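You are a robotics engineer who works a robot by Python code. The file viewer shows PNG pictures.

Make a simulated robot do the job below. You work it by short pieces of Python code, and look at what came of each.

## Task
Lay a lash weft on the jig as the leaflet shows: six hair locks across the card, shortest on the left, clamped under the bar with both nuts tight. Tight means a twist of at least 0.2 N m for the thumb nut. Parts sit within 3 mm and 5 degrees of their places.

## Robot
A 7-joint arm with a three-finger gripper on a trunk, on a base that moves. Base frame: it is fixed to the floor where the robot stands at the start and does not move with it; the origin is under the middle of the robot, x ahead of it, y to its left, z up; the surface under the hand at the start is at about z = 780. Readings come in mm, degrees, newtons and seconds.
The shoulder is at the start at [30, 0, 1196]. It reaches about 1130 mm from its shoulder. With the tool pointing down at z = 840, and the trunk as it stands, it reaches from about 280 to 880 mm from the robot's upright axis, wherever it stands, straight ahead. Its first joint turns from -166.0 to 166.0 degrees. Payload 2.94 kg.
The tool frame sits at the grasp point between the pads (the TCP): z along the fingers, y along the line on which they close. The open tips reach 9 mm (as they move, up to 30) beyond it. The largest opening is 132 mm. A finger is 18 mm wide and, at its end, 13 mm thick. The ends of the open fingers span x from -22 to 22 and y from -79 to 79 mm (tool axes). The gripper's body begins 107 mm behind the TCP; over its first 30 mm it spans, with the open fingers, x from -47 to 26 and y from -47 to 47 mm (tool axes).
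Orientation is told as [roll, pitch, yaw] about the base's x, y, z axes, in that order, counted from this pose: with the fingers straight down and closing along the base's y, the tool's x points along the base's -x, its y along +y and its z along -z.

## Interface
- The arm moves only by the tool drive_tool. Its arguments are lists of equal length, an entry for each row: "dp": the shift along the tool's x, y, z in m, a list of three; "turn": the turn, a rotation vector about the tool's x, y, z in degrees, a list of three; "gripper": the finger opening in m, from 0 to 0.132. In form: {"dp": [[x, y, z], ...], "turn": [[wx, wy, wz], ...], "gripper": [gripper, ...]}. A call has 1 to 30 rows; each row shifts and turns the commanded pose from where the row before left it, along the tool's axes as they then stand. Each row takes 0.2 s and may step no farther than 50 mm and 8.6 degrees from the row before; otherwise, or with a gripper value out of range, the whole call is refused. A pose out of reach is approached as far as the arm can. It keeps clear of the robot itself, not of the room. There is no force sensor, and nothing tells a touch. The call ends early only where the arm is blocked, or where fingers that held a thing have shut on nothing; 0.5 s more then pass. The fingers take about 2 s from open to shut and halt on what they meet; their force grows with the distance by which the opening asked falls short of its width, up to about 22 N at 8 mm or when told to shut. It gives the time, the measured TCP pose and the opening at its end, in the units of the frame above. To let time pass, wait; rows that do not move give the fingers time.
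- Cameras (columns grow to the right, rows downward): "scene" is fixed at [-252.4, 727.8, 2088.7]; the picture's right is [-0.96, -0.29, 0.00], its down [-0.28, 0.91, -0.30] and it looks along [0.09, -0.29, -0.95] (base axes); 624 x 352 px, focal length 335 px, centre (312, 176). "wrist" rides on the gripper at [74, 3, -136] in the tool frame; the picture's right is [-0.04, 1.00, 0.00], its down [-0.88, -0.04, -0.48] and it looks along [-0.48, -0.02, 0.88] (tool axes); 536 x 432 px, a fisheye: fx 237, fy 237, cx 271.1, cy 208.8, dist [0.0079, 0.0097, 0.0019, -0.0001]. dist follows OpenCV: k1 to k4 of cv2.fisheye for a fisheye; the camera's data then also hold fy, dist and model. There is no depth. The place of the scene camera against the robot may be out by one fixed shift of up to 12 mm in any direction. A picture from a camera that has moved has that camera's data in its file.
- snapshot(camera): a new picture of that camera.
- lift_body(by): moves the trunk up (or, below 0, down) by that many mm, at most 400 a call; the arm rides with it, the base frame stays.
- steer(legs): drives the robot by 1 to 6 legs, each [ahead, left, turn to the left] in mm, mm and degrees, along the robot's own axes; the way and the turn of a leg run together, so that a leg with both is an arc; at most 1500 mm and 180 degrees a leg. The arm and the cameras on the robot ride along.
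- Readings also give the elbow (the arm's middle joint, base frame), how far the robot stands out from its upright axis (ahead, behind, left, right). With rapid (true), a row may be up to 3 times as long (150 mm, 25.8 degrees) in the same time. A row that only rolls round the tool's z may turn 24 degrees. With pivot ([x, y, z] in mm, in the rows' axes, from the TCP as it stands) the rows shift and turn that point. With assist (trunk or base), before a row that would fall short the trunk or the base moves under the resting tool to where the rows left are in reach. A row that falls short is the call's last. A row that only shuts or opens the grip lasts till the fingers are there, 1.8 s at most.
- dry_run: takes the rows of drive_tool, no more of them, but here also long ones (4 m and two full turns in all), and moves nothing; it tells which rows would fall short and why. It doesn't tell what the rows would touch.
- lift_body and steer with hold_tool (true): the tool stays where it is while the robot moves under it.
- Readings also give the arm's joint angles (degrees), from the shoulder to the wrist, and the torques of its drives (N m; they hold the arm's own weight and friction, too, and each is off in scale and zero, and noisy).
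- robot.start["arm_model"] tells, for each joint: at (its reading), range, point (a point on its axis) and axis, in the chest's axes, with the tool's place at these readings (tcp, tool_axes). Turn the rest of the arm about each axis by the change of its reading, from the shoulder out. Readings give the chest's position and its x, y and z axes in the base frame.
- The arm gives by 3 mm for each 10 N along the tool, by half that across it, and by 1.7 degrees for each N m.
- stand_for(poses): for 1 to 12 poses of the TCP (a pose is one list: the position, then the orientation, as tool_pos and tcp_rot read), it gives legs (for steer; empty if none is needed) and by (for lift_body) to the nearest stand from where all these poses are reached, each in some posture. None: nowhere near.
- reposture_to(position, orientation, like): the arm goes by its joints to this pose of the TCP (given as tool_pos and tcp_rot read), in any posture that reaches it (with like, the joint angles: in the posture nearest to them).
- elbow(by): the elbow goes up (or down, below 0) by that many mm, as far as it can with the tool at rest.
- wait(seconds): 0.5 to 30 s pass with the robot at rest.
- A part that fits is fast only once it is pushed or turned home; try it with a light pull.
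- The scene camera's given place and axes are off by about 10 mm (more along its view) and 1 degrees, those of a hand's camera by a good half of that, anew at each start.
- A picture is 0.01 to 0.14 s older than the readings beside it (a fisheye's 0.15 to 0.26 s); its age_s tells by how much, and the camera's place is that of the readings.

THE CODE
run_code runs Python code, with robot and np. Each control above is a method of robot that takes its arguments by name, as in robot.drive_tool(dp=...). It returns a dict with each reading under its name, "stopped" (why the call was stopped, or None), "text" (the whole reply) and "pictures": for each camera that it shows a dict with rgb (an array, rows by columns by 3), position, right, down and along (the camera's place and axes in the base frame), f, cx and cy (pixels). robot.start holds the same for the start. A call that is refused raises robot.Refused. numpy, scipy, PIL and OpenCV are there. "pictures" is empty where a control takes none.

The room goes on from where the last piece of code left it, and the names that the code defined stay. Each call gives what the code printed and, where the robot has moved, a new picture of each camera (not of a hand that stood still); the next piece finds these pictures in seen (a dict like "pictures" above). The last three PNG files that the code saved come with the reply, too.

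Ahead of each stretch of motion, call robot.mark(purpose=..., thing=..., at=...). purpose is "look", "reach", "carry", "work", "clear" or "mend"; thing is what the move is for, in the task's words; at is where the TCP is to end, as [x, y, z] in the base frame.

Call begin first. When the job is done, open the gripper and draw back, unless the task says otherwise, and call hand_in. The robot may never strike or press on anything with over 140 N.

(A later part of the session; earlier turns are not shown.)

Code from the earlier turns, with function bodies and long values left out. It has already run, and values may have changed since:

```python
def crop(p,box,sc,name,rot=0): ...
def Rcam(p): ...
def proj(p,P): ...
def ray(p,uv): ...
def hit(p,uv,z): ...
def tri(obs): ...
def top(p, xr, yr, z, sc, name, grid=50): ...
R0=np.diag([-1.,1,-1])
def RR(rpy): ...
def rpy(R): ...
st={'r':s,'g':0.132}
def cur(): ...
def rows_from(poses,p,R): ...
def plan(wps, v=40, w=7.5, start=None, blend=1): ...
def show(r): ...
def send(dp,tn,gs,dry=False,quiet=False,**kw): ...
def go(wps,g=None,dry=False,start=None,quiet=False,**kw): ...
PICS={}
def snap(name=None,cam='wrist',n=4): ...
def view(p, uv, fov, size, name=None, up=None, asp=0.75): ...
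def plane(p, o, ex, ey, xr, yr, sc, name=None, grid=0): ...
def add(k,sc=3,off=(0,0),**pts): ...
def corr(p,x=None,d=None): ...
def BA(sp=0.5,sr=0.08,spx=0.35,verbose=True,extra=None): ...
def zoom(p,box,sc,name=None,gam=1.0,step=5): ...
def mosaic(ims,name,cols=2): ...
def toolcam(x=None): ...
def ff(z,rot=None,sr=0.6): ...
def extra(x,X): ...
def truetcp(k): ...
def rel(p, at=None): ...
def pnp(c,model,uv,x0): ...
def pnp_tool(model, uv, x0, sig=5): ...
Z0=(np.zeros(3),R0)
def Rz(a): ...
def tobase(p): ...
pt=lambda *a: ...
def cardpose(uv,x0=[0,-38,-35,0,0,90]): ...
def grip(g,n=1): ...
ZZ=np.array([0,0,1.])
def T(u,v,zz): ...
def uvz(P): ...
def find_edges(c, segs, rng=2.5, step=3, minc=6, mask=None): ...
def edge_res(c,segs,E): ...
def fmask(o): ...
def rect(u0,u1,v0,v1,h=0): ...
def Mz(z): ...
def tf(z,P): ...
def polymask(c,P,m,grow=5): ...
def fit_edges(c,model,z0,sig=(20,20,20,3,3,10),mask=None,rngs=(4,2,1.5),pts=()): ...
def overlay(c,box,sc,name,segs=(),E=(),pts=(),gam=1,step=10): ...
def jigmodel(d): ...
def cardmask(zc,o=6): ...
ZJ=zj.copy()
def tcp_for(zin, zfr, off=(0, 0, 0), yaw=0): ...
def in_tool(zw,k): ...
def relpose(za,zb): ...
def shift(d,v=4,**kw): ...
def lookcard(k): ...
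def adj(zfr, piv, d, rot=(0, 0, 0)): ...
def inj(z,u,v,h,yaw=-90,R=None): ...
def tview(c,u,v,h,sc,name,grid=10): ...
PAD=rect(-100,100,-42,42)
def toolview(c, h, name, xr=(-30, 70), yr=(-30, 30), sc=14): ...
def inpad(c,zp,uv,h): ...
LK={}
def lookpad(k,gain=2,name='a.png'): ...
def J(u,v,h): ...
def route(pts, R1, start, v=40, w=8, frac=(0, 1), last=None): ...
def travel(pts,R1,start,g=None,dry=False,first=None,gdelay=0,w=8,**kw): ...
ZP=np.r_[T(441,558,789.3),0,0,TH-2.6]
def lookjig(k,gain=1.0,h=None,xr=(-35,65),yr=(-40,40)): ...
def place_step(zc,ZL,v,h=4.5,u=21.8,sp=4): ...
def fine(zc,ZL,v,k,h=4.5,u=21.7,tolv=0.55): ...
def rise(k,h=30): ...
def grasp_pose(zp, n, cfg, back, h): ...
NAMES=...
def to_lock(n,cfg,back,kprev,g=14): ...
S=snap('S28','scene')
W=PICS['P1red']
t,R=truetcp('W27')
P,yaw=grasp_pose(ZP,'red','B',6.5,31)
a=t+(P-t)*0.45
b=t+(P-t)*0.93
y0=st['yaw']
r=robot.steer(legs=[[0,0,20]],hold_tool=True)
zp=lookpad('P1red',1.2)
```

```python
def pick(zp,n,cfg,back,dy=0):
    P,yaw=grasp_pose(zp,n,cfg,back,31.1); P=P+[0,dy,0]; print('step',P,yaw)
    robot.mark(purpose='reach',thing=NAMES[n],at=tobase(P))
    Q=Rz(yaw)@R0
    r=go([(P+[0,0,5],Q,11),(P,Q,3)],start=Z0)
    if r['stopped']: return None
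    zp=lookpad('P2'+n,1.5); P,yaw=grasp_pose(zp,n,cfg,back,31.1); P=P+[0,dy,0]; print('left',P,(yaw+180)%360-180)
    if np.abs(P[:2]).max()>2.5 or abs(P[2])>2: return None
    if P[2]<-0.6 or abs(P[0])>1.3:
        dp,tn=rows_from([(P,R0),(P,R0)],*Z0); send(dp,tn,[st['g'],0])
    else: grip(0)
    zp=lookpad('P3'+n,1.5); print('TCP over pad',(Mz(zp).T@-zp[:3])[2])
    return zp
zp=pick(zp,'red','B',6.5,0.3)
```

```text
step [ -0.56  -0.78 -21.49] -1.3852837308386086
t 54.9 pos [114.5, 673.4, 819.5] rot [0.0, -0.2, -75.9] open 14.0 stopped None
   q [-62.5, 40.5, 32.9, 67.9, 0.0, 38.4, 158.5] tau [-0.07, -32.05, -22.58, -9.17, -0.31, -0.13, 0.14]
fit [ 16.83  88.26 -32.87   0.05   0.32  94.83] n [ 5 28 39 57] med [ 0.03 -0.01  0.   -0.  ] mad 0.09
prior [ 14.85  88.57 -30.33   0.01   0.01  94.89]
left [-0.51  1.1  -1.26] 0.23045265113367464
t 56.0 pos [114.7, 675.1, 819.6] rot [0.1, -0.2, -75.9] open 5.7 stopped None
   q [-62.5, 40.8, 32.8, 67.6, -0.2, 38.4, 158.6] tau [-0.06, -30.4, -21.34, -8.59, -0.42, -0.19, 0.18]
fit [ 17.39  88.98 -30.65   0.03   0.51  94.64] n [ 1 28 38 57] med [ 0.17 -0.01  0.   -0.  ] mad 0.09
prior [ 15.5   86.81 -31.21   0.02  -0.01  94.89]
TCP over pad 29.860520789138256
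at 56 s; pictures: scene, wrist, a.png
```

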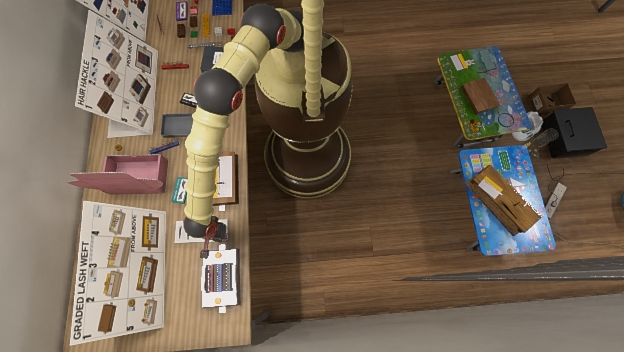

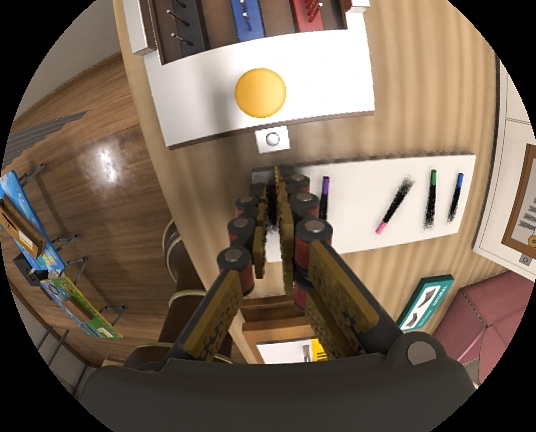

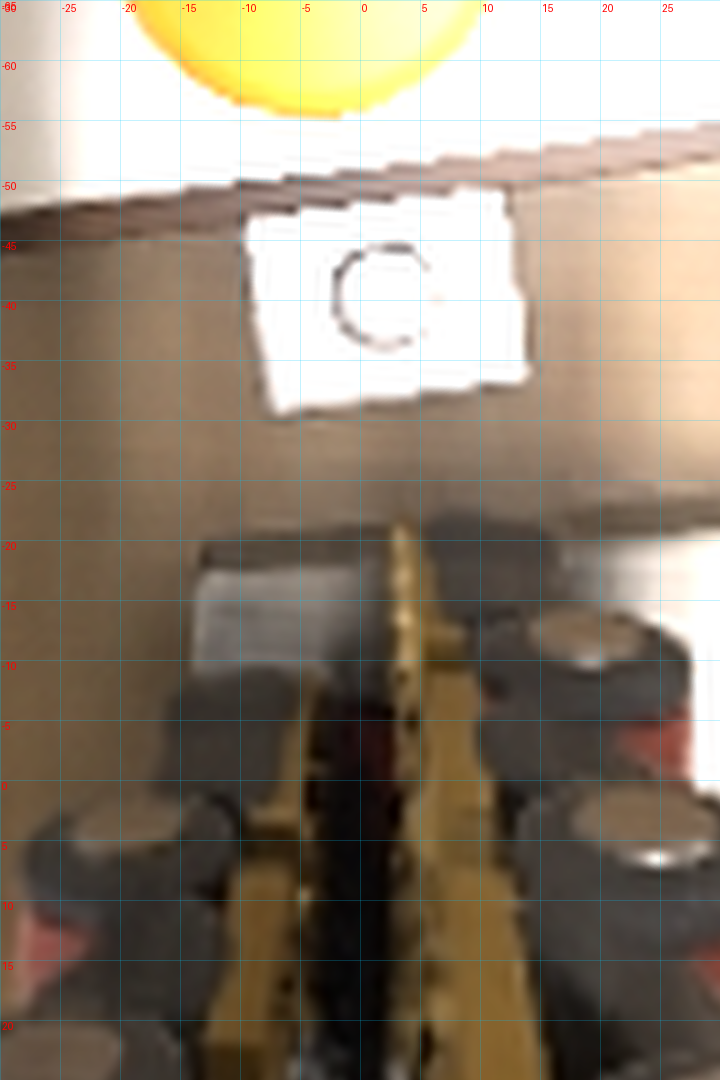

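```python
def travel(pts,R1,start,g=None,dry=False,first=None,gdelay=0,w=8,**kw):
    wps=route(pts,R1,start,**kw)
    if first: wps[0]=wps[0][:2]+(first,)
    poses=plan(wps,start=start,w=w,blend=2); dp,tn=rows_from(poses,*start)
    gs=[st['g'] if (g is None or i<gdelay) else g/1000 for i in range(len(dp))]
    if dry:
        for q,Q in poses: print(uvz(q),rpy(Q))
    else: st['yaw']=R1[2]
    return send(dp,tn,gs,dry,**(dict(rapid=True) if w>8.6 and not dry else {}))
t,R=truetcp('P3red')
args=([t+ZZ*22,J(8,160,74),J(12,110,78),J(15,56,78),J(15.7,45,70),J(15.7,45,50)],[0,0,204],(t,R))
r=travel(*args,frac=(0.06,0.88),first=14,last=12,w=14,dry=True)
```

```text
[356.96 584.69 824.14] [ -0.01  -0.02 -74.32]
[357.04 584.29 833.66] [ -0.01  -0.02 -69.63]
[357.72 580.76 843.94] [ -0.01  -0.02 -60.21]
[359.09 573.77 850.88] [ -0.01  -0.01 -47.36]
[360.63 565.87 856.94] [ -0.01  -0.01 -33.61]
[362.17 557.97 862.99] [ -0.01  -0.01 -19.86]
[363.71 550.07 869.04] [-0.01 -0.01 -6.11]
[365.25 542.16 875.09] [-0.01 -0.01  7.63]
[366.79 534.26 881.15] [-0.01 -0.01 21.38]
[368.33 526.36 887.2 ] [-0.01 -0.01 35.13]
[369.83 518.32 892.92] [-0.01 -0.01 48.87]
[371.01 509.43 896.49] [-0.01 -0.01 62.62]
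[371.88 499.62 897.8 ] [-0.01 -0.01 76.37]
[372.67 489.61 898.6 ] [-0.01 -0.01 90.12]
[373.46 479.6  899.4 ] [ -0.    -0.01 103.86]
[374.24 469.59 900.15] [ -0.    -0.01 117.61]
[374.91 459.56 900.57] [ -0.    -0.   131.36]
[375.48 449.5  900.65] [ -0.   -0.  145.1]
[376.03 439.45 900.65] [ -0.    -0.   158.85]
[376.58 429.39 900.65] [ -0.   -0.  172.6]
[377.14 419.2  900.51] [  -0.     -0.   -173.65]
[377.82 407.4  895.26] [  -0.     -0.   -161.94]
[378.27 399.98 884.57] [  -0.     -0.   -156.43]
[378.33 399.02 875.75] [   0.    0. -156.]
[378.33 399.02 872.65] [   0.    0. -156.]
every row is in reach
at 56 s; pictures: scene, wrist
```

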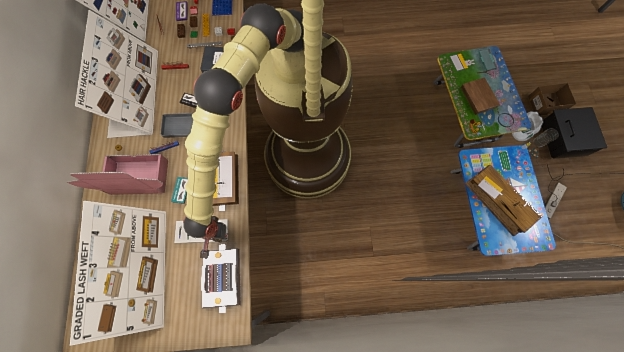

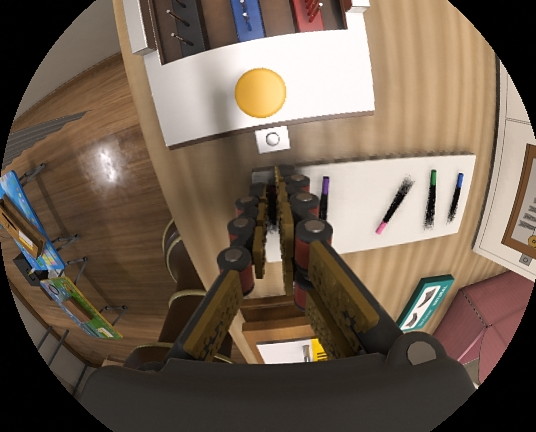

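```python
robot.mark(purpose='carry',thing=NAMES['red'],at=J(15.7,45,38).round(1).tolist())
r=travel(*args,frac=(0.06,0.88),first=14,last=12,w=14)
zc=lookjig('J1red',h=-28.1,xr=(-50,25),yr=(-30,30))
def inhand(k,xr,name='a.png',h=-28.1):
    c=rel(PICS[k],Z0);c['rgb']=(255*(c['rgb']/255.)**0.55).astype(np.uint8); toolview(c,h,name,xr,(-20,20),16)
inhand('J1red',(-45,20))
```

```text
t 61.7 pos [205.6, 510.2, 871.7] rot [0.4, 0.3, -155.6] open 5.7 stopped None
   q [-50.7, 19.1, 40.5, 91.4, -0.9, 28.8, -132.6] tau [0.31, -23.42, -19.82, -7.09, -0.22, 0.15, 0.16]
fit [ 16.29  43.53 -46.49   0.37   0.24 177.72] n [13 56 29 17] med [-0.01 -0.01 -0.    0.01] mad 0.11
prior [ 15.97  43.61 -46.77   0.34   0.36 177.28] TCP in card [14.35 44.44 46.27]
at 62 s; pictures: scene, wrist, b.png, a.png
```

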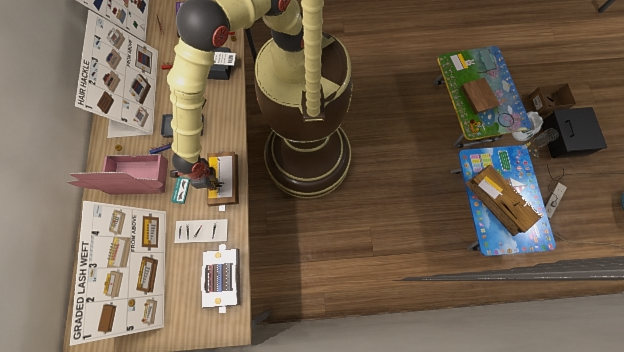

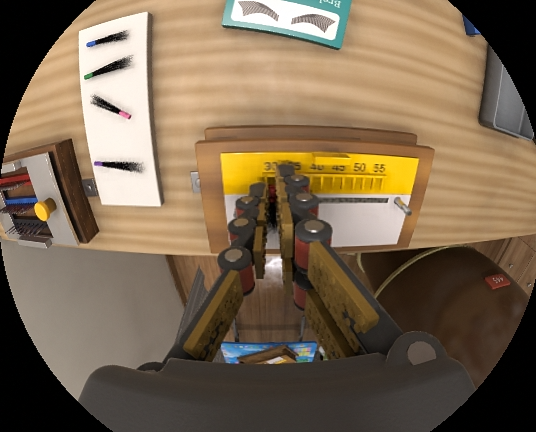

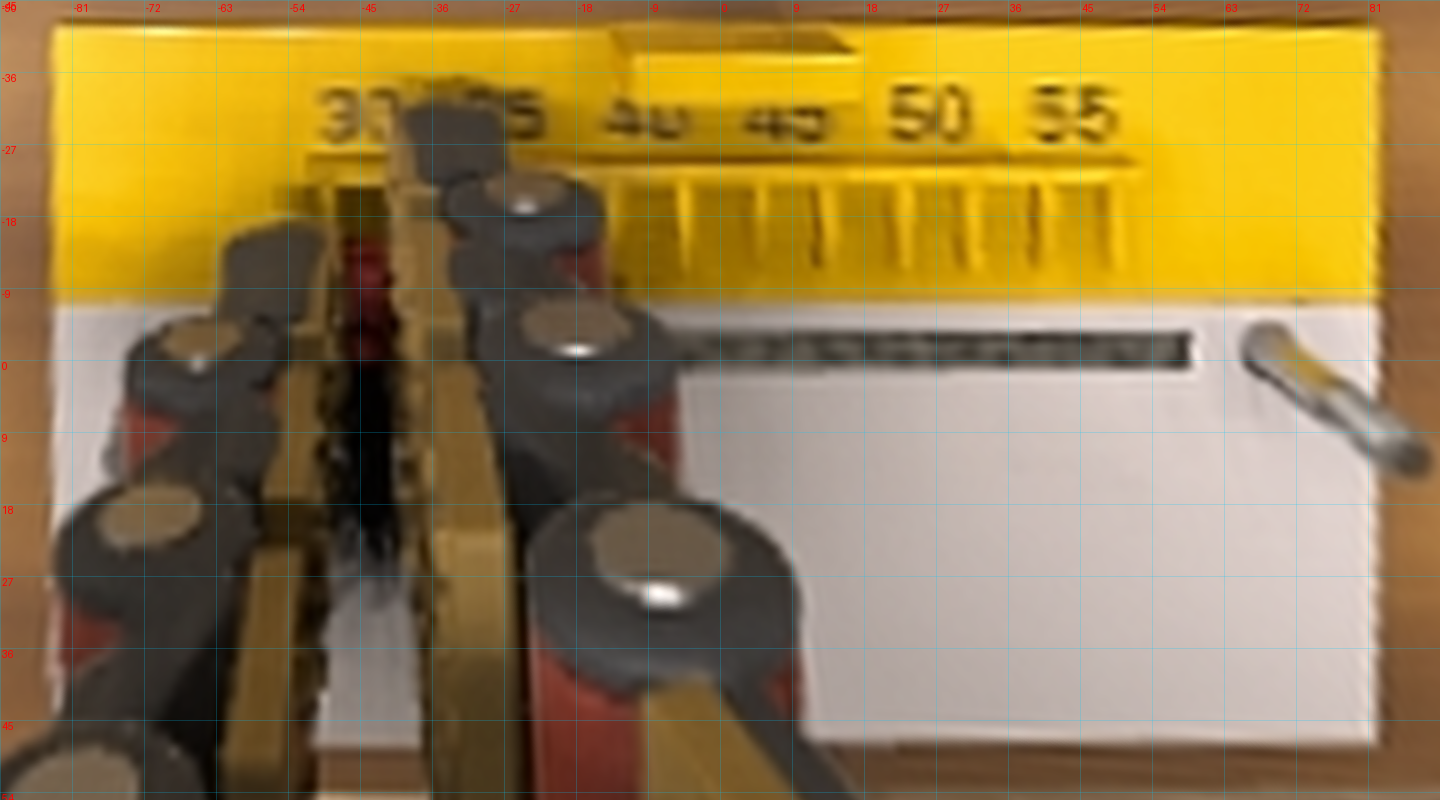

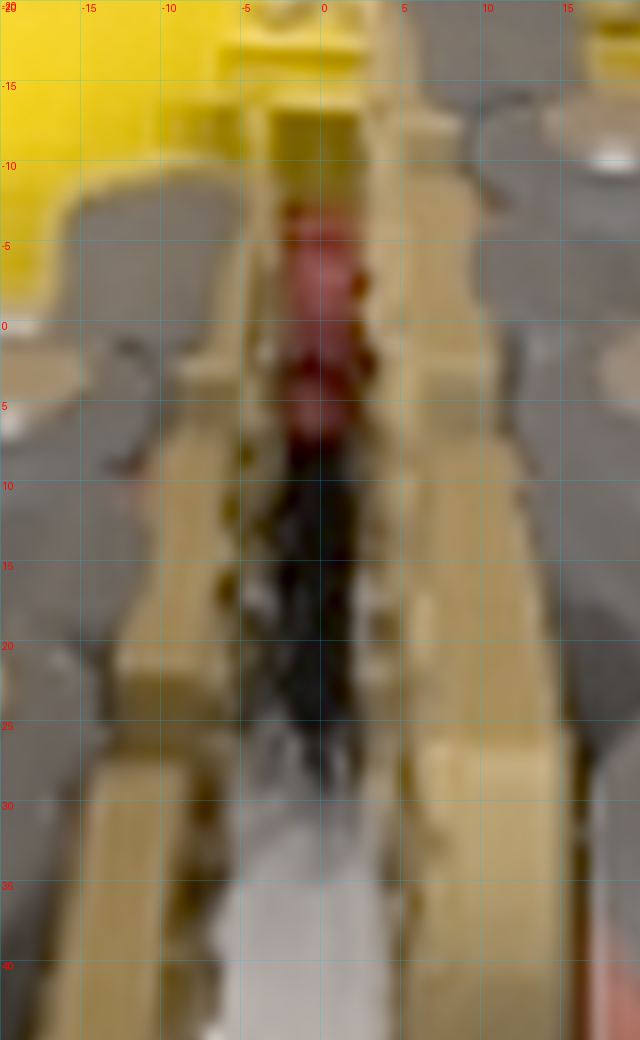

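```python
def put(n,zc,ZL,v,h=4.8,op=10.5):
    r=place_step(zc,ZL,v,h=h,sp=5)
    if r['stopped']: return zc
    zc=lookjig('J2'+n,h=-28.1)
    zc,ok=fine(zc,ZL,v,'J3'+n,h=h)
    if ok:
        robot.mark(purpose='clear',thing=NAMES[n],at=tobase([0,0,40]))
        poses=[Z0]+plan([((0,0,8),R0,6),((0,0,40),R0,16)],start=Z0); dp,tn=rows_from(poses,*Z0); send(dp,tn,[op/1000]*len(dp))
        zc=lookjig('J4'+n)
        plane(rel(PICS['J4'+n],Z0),tf(zc,(0,0,2.5)),-Mz(zc)[:,1],-Mz(zc)[:,0],(-v-30,-v+30),(-35,50),13,'a.png',4.5)
    return zc
ZL=np.array([-6.0,0.1,-30.4,0,0,178.0])
zc=put('red',zc,ZL,45)
```

```text
step [ -1.31  -0.66 -11.09] -0.2802993412752528
t 62.7 pos [205.4, 511.8, 861.0] rot [0.5, 0.2, -156.2] open 5.7 stopped None
   q [-50.7, 20.4, 40.8, 90.5, -0.9, 28.2, -132.2] tau [0.21, -24.77, -19.99, -7.25, -0.29, 0.02, 0.11]
fit [ 17.97  45.08 -38.96   0.55   0.11 177.72] n [14 55 30 16] med [-0.01 -0.09  0.    0.01] mad 0.1
prior [ 17.26  44.96 -35.8    0.49   0.23 177.78] TCP in card [16.09 46.12 38.56]
lock in card [22.15 45.97  8.17 -0.55 -0.1   0.28]
t 63.2 pos [205.6, 510.6, 860.3] rot [0.4, 0.2, -156.2] open 5.7 stopped None
   q [-50.6, 20.6, 40.9, 90.5, -0.9, 27.9, -132.2] tau [0.08, -22.39, -18.96, -7.0, -0.34, -0.07, 0.13]
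fit [ 17.54  44.98 -36.37   0.39   0.01 177.76] n [14 55 29 15] med [ 0.05 -0.   -0.01 -0.  ] mad 0.1
prior [ 17.79  43.91 -34.95   0.28   0.2  177.77] TCP in card [15.76 45.88 36.06]
lock in card [21.77 45.8   5.66 -0.39 -0.01  0.24]
t 63.6 pos [205.8, 510.3, 860.2] rot [-0.1, 0.4, -156.7] open 5.7 stopped None
   q [-50.4, 20.3, 41.1, 90.8, -0.4, 27.2, -132.4] tau [1.15, -21.63, -17.54, -5.63, -0.35, 0.22, 0.12]
fit [ 17.12  44.32 -33.02   1.29   0.24 177.53] n [13 56 30 17] med [ 0.09 -0.05  0.01 -0.09] mad 0.11
prior [ 17.83  42.62 -32.38  -0.18   0.4  178.22] TCP in card [15.05 45.75 32.06]
lock in card [21.18 45.23  1.69 -1.3  -0.23  0.48]
t 65.6 pos [205.1, 509.4, 898.0] rot [0.3, 0.3, -156.7] open 11.2 stopped None
   q [-50.6, 16.8, 39.4, 92.5, -0.7, 31.0, -132.0] tau [-0.04, -22.42, -20.23, -7.72, -0.26, 0.12, 0.2]
fit [ 16.03  42.96 -68.64   0.2    0.31 178.17] n [16 56 30 14] med [-0.1  -0.02  0.    0.03] mad 0.11
prior [ 16.79  43.1  -71.66   0.15   0.27 178.26] TCP in card [14.28 43.69 68.57]
at 66 s; pictures: scene, wrist, b.png, a.png
```

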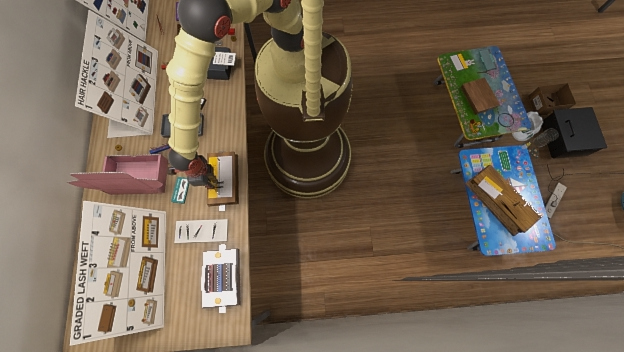

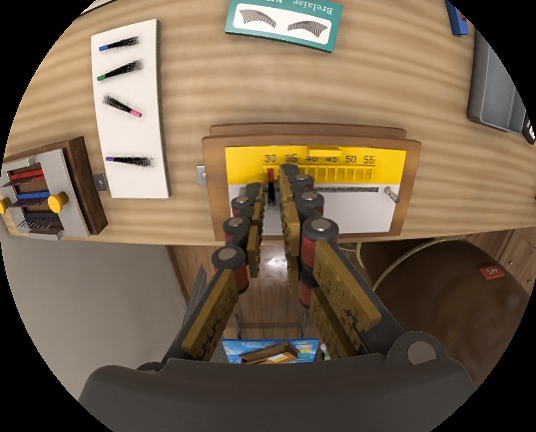

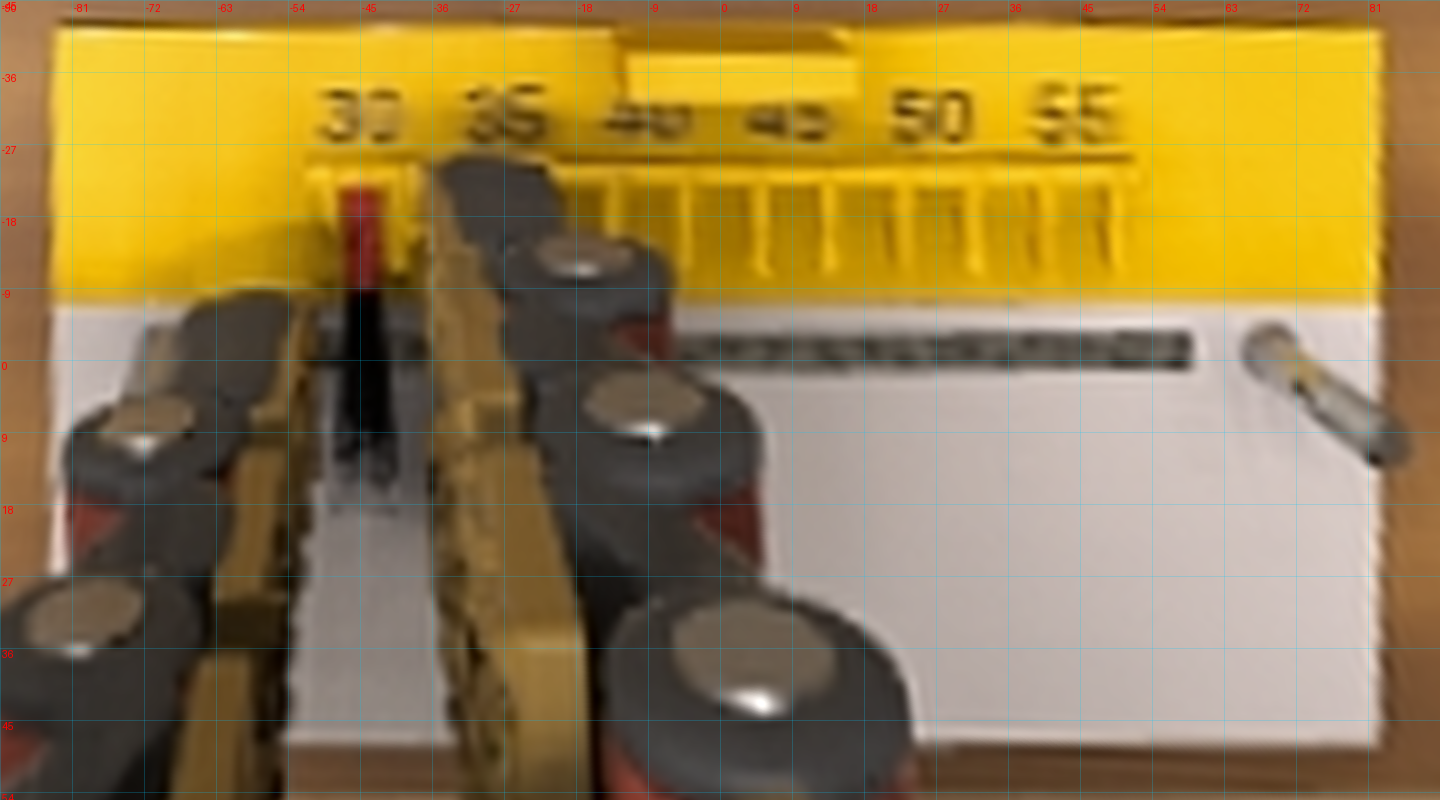

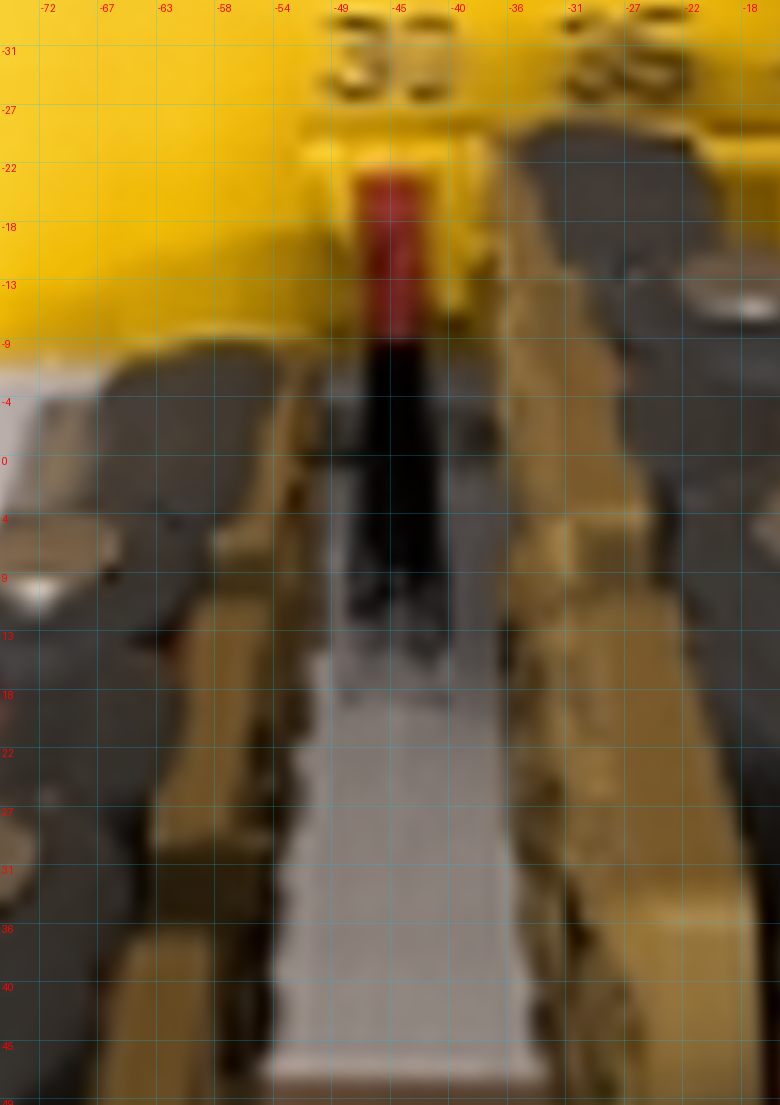

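```python
c=rel(PICS['P1red'],Z0); zp1,_=fit_edges(c,PAD,in_tool(ZP,'P1red'),sig=(3,3,2,.25,.25,1),mask=fmask(14))
plane(c,tf(zp1,(0,0,2.3)),Mz(zp1)[:,0],-Mz(zp1)[:,1],(-60,100),(-45,45),9,'b.png',5)
def measure_lock(c,zp,n):
    Jp,th=LK[n]; d=np.array([np.cos(np.radians(th)),np.sin(np.radians(th)),0]); e=np.cross([0,0,1],d)
    im=np.array(plane(c,tf(zp,np.r_[Jp,2.3]),Mz(zp)@d,Mz(zp)@e,(-18,35),(-8,8),8)).astype(float)
    bg=np.median(np.r_[im[:8],im[-8:]],0); w=np.clip(np.linalg.norm(im-bg,axis=2)/np.linalg.norm(bg,axis=1)-0.15,0,0.25)
    ys=np.arange(-8,8,1/8); xs=np.arange(-18,35,1/8); cy=(w*ys[:,None]).sum(0)/(w.sum(0)+1e-9); m=(xs>-9)&(xs<25)
    a,b=np.polyfit(xs[m],cy[m],1); x0=xs[np.argmax(w.sum(0)>4)]
    return Jp+e[:2]*b+d[:2]*(x0+13),th+np.degrees(np.arctan(a))
for n in('pink','green','blue'): print(n,LK[n],measure_lock(c,zp1,n))
LK['pink']=measure_lock(c,zp1,'pink')
zp=to_lock('pink','B',13,'J4red'); print(grasp_pose(zp,'pink','B',13,31))
```

```text
fit [ 19.2   85.85 -53.15   0.13   0.34  93.21] n [ 4 27 38 66] med [ 0.15 -0.    0.05 -0.  ] mad 0.1
pink (array([ 5.2, -9.3]), 61.5) (array([  4.55, -11.51]), np.float64(61.11137169874391))
green (array([48.4, 18.8]), -84.2) (array([48.76, 18.33]), np.float64(-83.424879715542))
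blue (array([80.8, 13.6]), -90.6) (array([80.83, 13.47]), np.float64(-90.81172762248424))
t 69.9 pos [212.5, 673.2, 834.9] rot [0.2, 0.4, 81.1] open 13.9 stopped None
   q [-54.3, 42.3, 30.2, 65.7, 0.2, 41.7, -6.9] tau [0.63, -32.91, -22.94, -9.35, -0.14, 0.0, 0.09]
fit [  4.21   6.77 -47.07   0.25  -0.15 -62.22] n [27 19 66 26] med [-0.  0. -0. -0.] mad 0.1
prior [  4.82   9.53 -45.72   0.25  -0.11 -62.09]
(array([ -3.01,  -2.63, -16.11]), np.float64(-0.1097606183471882))
at 70 s; pictures: scene, wrist, b.png, a.png
```

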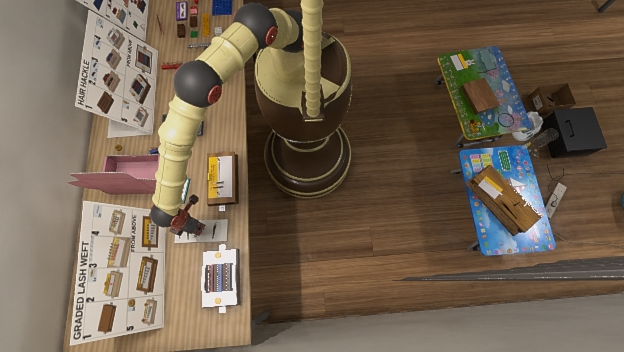

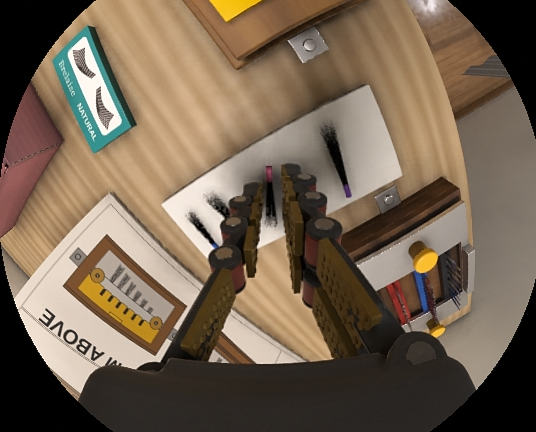

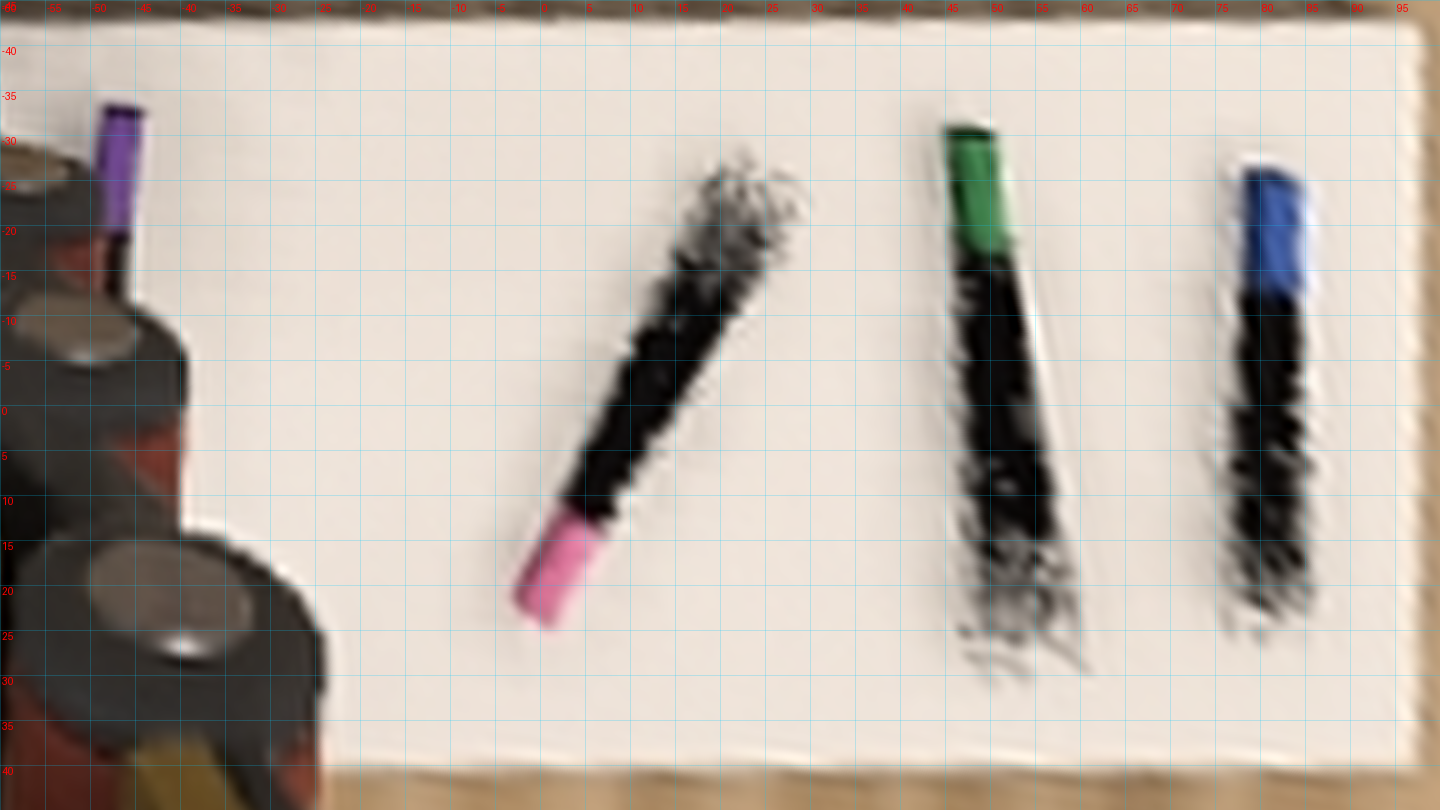

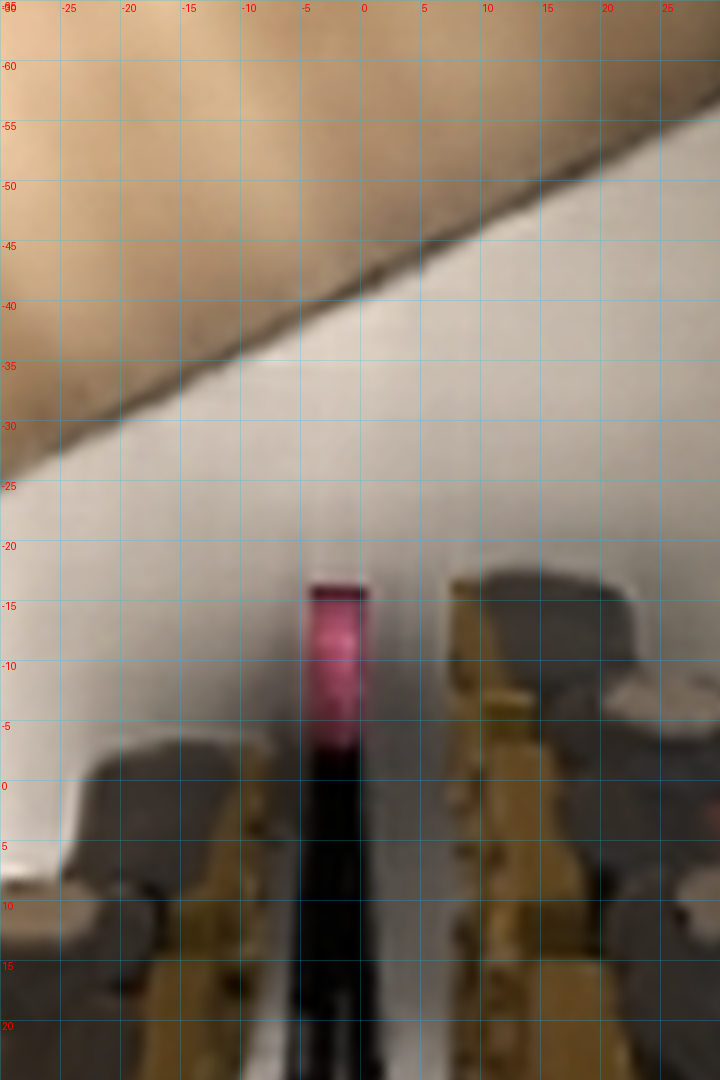

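```python
def zread(k): return (truetcp(k)[0][2]-0.7+PICS[k]['tcp'][0][2])/2
def pick(zp,n,cfg,back,dy=0,dx=0):
    P,yaw=grasp_pose(zp,n,cfg,back,31.0); P=P+[dx,dy,0]; zr=819.6-zread('P1'+n); print('step',P,yaw,'by readings',zr); P[2]=(P[2]+zr)/2-0.2
    robot.mark(purpose='reach',thing=NAMES[n],at=tobase(P))
    Q=Rz(yaw)@R0; poses=plan([(P+[0,0,5],Q,9),(P,Q,3)],start=Z0); poses.append(poses[-1])
    dp,tn=rows_from(poses,*Z0); dp[-1]=[0,0,0];tn[-1]=[0,0,0]
    r=send(dp,tn,[st['g']]*(len(dp)-1)+[0])
    zp=lookpad('P3'+n,1.5); print('TCP over pad',(Mz(zp).T@-zp[:3])[2],zread('P3'+n))
    return r['stopped'] is None and 4<r['opening']<8
def carry(n,u,v,yaw,xr):
    t,R=truetcp('P3'+n); e=J(u,v,0)
    robot.mark(purpose='carry',thing=NAMES[n],at=J(u,v,38).round(1).tolist())
    q=Mz(ZJ).T@(t-ZJ[:3]); uu=lambda vv: u+(q[0]-u)*(vv-v)/(q[1]-v)
    r=travel([t+ZZ*22,J(uu(135),135,74),J(uu(max(v+12,35)),max(v+12,35),76),J(u,v,66),J(u,v,47)],[0,0,yaw],(t,R),frac=(0.06,0.88),first=14,last=12)
    zc=lookjig('J1'+n); inhand('J1'+n,xr); return zc
if pick(zp,'pink','B',13,dy=0.7,dx=0.4): zc=carry('pink',8.7,-9,203.6,(-50,25))
```

```text
step [ -2.61  -1.93 -16.11] -0.1097606183471882 by readings -15.023984767682919
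t 71.8 pos [214.8, 670.9, 819.5] rot [0.2, 0.3, 81.2] open 7.0 stopped None
   q [-54.1, 43.4, 30.6, 65.3, 0.2, 40.6, -7.2] tau [0.15, -32.76, -22.93, -9.22, -0.24, 0.05, 0.12]
fit [  7.25   9.45 -31.26   0.19  -0.18 -62.25] n [27 19 66 23] med [ 0.01 -0.01 -0.   -0.09] mad 0.09
prior [  9.23   9.9  -31.15   0.23  -0.26 -62.08]
TCP over pad 31.28066915728582 819.6391498239949
t 76.4 pos [219.5, 456.7, 868.8] rot [-0.1, 0.1, -156.5] open 7.0 stopped None
   q [-46.7, 14.5, 43.0, 97.5, 0.1, 24.4, -136.7] tau [0.77, -20.98, -19.02, -6.73, -0.23, -0.01, 0.06]
fit [  8.38 -10.84 -43.99  -0.2    0.05 177.97] n [11 55 26 29] med [ 0.09 -0.1  -0.    0.  ] mad 0.1
prior [  9.67 -11.23 -43.62  -0.25   0.12 178.08] TCP in card [  8.73 -10.69  43.96]
at 76 s; pictures: scene, wrist, b.png, a.png
```

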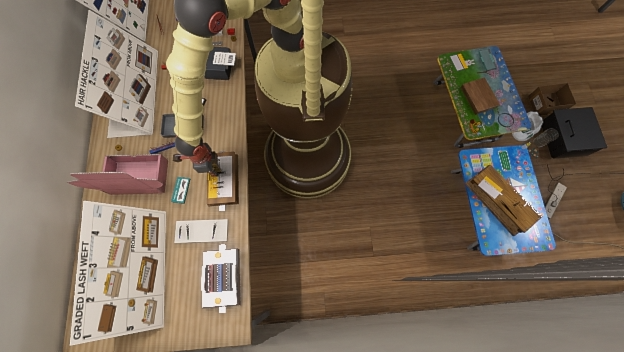

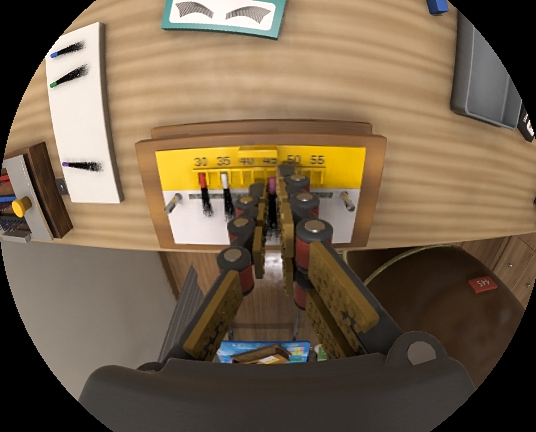

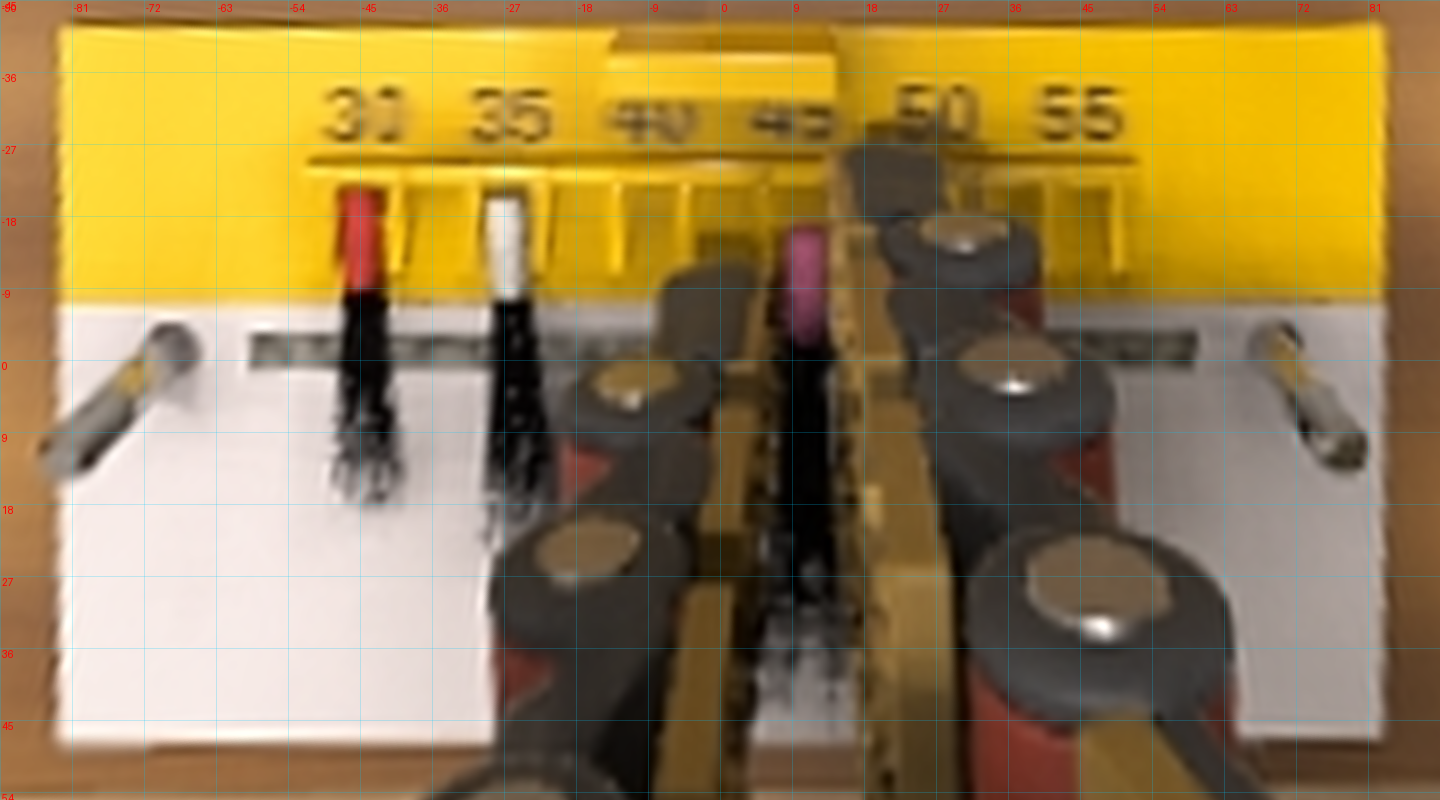

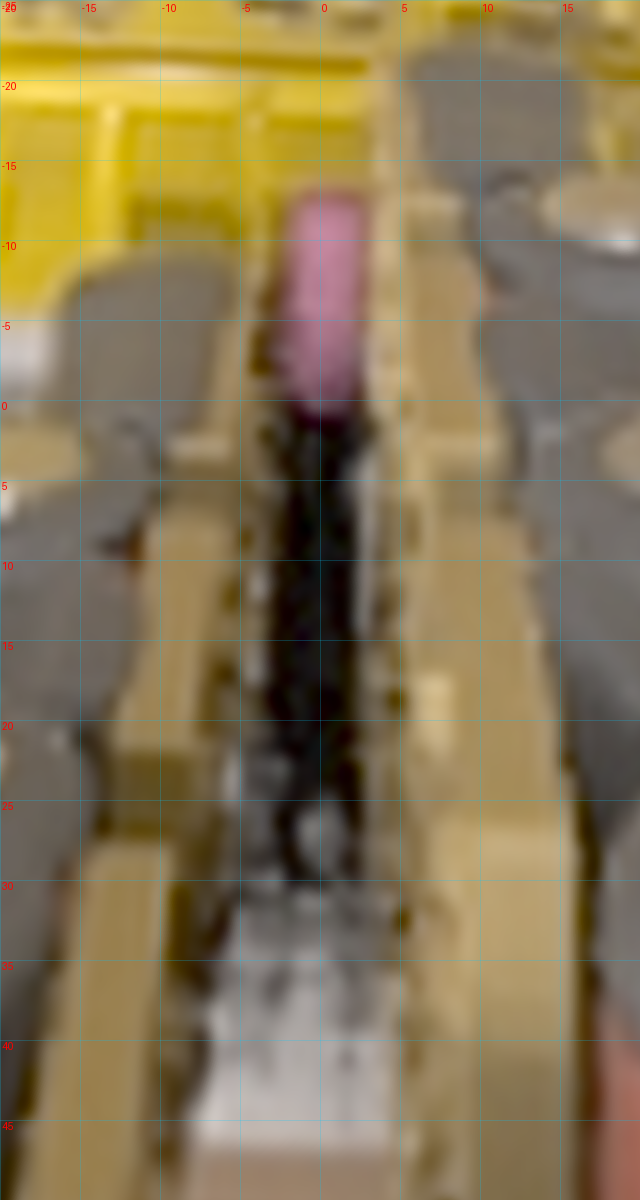

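```python
def put(n,zc,ZL,v,zt=860.8,op=10.8,u=22.0):
    dz=((zt-zread('J1'+n))+(zt-825.6-(Mz(zc).T@-zc[:3])[2]))/2
    A=Rz(zc[5]-ZL[5]); p=tf(zc,(u,v,4.5))-A@ZL[:3]; p[2]=dz; print('step',p)
    r=go([(np.r_[p[:2],p[2]*0.5],A@R0),(p,A@R0)],start=Z0,v=5)
    if r['stopped']: return zc
    ok=False
    for i in range(3):
        zc=lookjig('J2'+n,h=-28.1); e=relpose(ZL,zc); print('lock in card',e,zread('J2'+n))
        if abs(e[1]-v)<0.7 and -1.1<e[0]-u<0.6 and abs((e[5]+180)%360-180)<1.5: ok=True;break
        if i==2: break
        p=Rz(zc[5])@np.array([u-0.2-e[0],v-e[1],0]); dp,tn=rows_from([(p,R0)],*Z0); send(dp,tn,[st['g']])
    if ok:
        robot.mark(purpose='clear',thing=NAMES[n],at=tobase([0,0,40]))
        poses=[Z0]+plan([((0,0,8),R0,6),((0,0,40),R0,16)],start=Z0); dp,tn=rows_from(poses,*Z0); send(dp,tn,[op/1000]*len(dp))
        zc=lookjig('J4'+n)
        plane(rel(PICS['J4'+n],Z0),tf(zc,(0,0,2.5)),-Mz(zc)[:,1],-Mz(zc)[:,0],(-v-30,-v+30),(-35,50),10,'a.png',4.5)
    return zc
ZL=np.array([-12.4,0.45,-30.6,0,0,178.0])
zc=put('pink',zc,ZL,-9.15)
```

```text
step [-0.88 -1.39 -8.37]
t 77.2 pos [218.8, 458.4, 859.9] rot [-0.1, 0.1, -156.6] open 7.0 stopped None
   q [-46.8, 15.6, 43.3, 96.8, 0.1, 23.8, -136.7] tau [0.62, -22.21, -18.84, -6.08, -0.22, -0.05, 0.12]
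fit [  8.38  -8.53 -35.55   0.11   0.11 177.93] n [11 56 27 29] med [-0.09 -0.02 -0.    0.02] mad 0.1
prior [  9.29  -8.99 -34.33  -0.21   0.04 178.19] TCP in card [ 8.61 -8.15 35.58]
lock in card [21.08 -8.21  5.   -0.11 -0.11  0.07] 859.6765382430701
t 77.9 pos [220.0, 457.0, 860.1] rot [-0.1, 0.2, -156.6] open 7.0 stopped None
   q [-46.7, 15.5, 43.4, 96.9, 0.1, 23.6, -136.7] tau [0.97, -21.39, -19.65, -6.74, -0.36, 0.09, 0.06]
fit [  8.81  -9.95 -33.7   -0.22   0.17 177.96] n [12 56 25 29] med [-0.   -0.01  0.05 -0.  ] mad 0.1
prior [  9.48  -8.97 -33.86  -0.3    0.16 178.13] TCP in card [ 9.06 -9.76 33.69]
lock in card [21.56 -9.65  3.13  0.22 -0.17  0.04] 859.5468684206272
t 79.8 pos [220.3, 457.7, 899.3] rot [-0.1, 0.1, -156.5] open 10.7 stopped None
   q [-46.7, 11.6, 41.4, 98.9, 0.1, 27.7, -136.8] tau [0.29, -19.91, -19.35, -7.38, -0.2, 0.06, 0.11]
fit [  8.59 -10.11 -70.51   0.09   0.21 178.06] n [14 56 27 30] med [-0.09 -0.    0.01 -0.  ] mad 0.11
prior [  9.57  -9.09 -75.58  -0.21   0.07 178.13] TCP in card [ 8.68 -9.7  70.56]
at 80 s; pictures: scene, wrist, b.png, a.png
```

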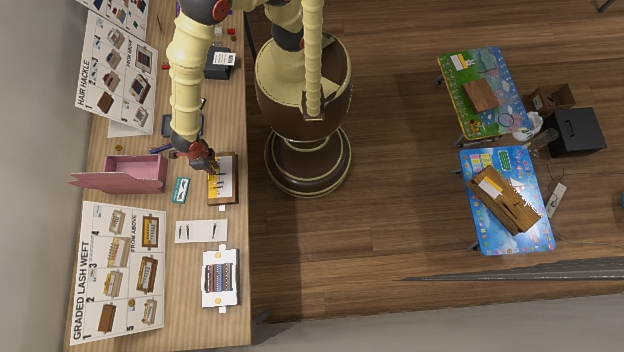

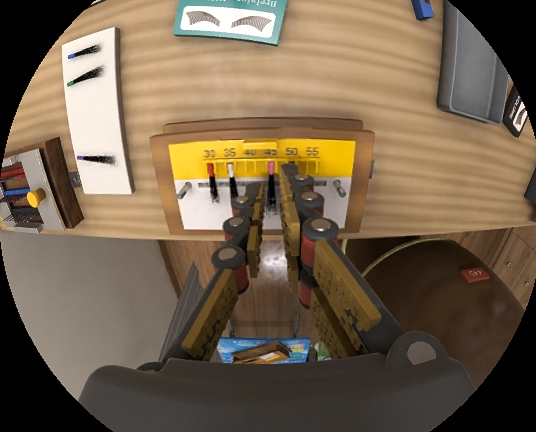

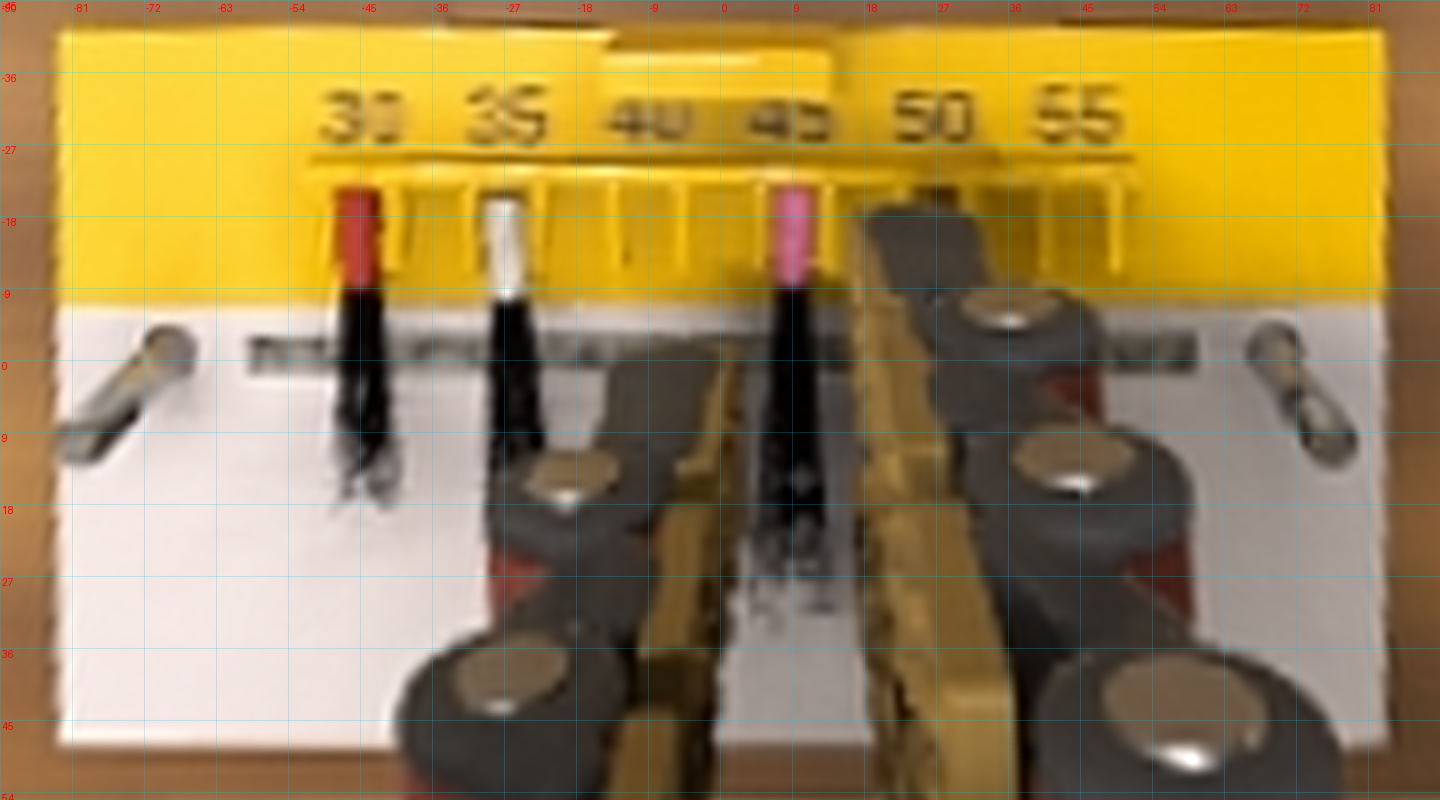

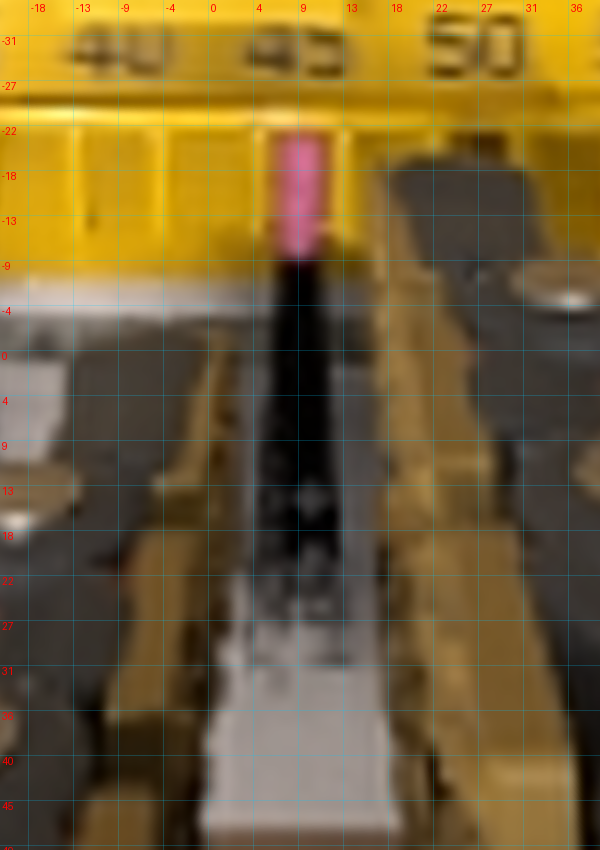

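```python
zp=to_lock('purple','A',6.5,'J4pink'); print(grasp_pose(zp,'purple','A',6.5,31))
```

```text
t 83.8 pos [151.6, 691.1, 836.0] rot [0.0, 0.2, 101.4] open 14.2 stopped None
   q [-59.7, 42.6, 30.0, 65.3, -0.2, 41.9, -21.4] tau [0.43, -33.09, -22.75, -9.42, -0.15, -0.02, 0.07]
fit [-22.43 -51.09 -47.     0.26   0.   -82.31] n [27 28 66 39] med [ 0.09 -0.05  0.   -0.09] mad 0.1
prior [-20.48 -50.61 -48.15   0.17   0.08 -82.25]
(array([ -2.23,  -0.28, -15.88]), np.float64(-0.11101346466517725))
at 84 s; pictures: scene, wrist, a.png
```

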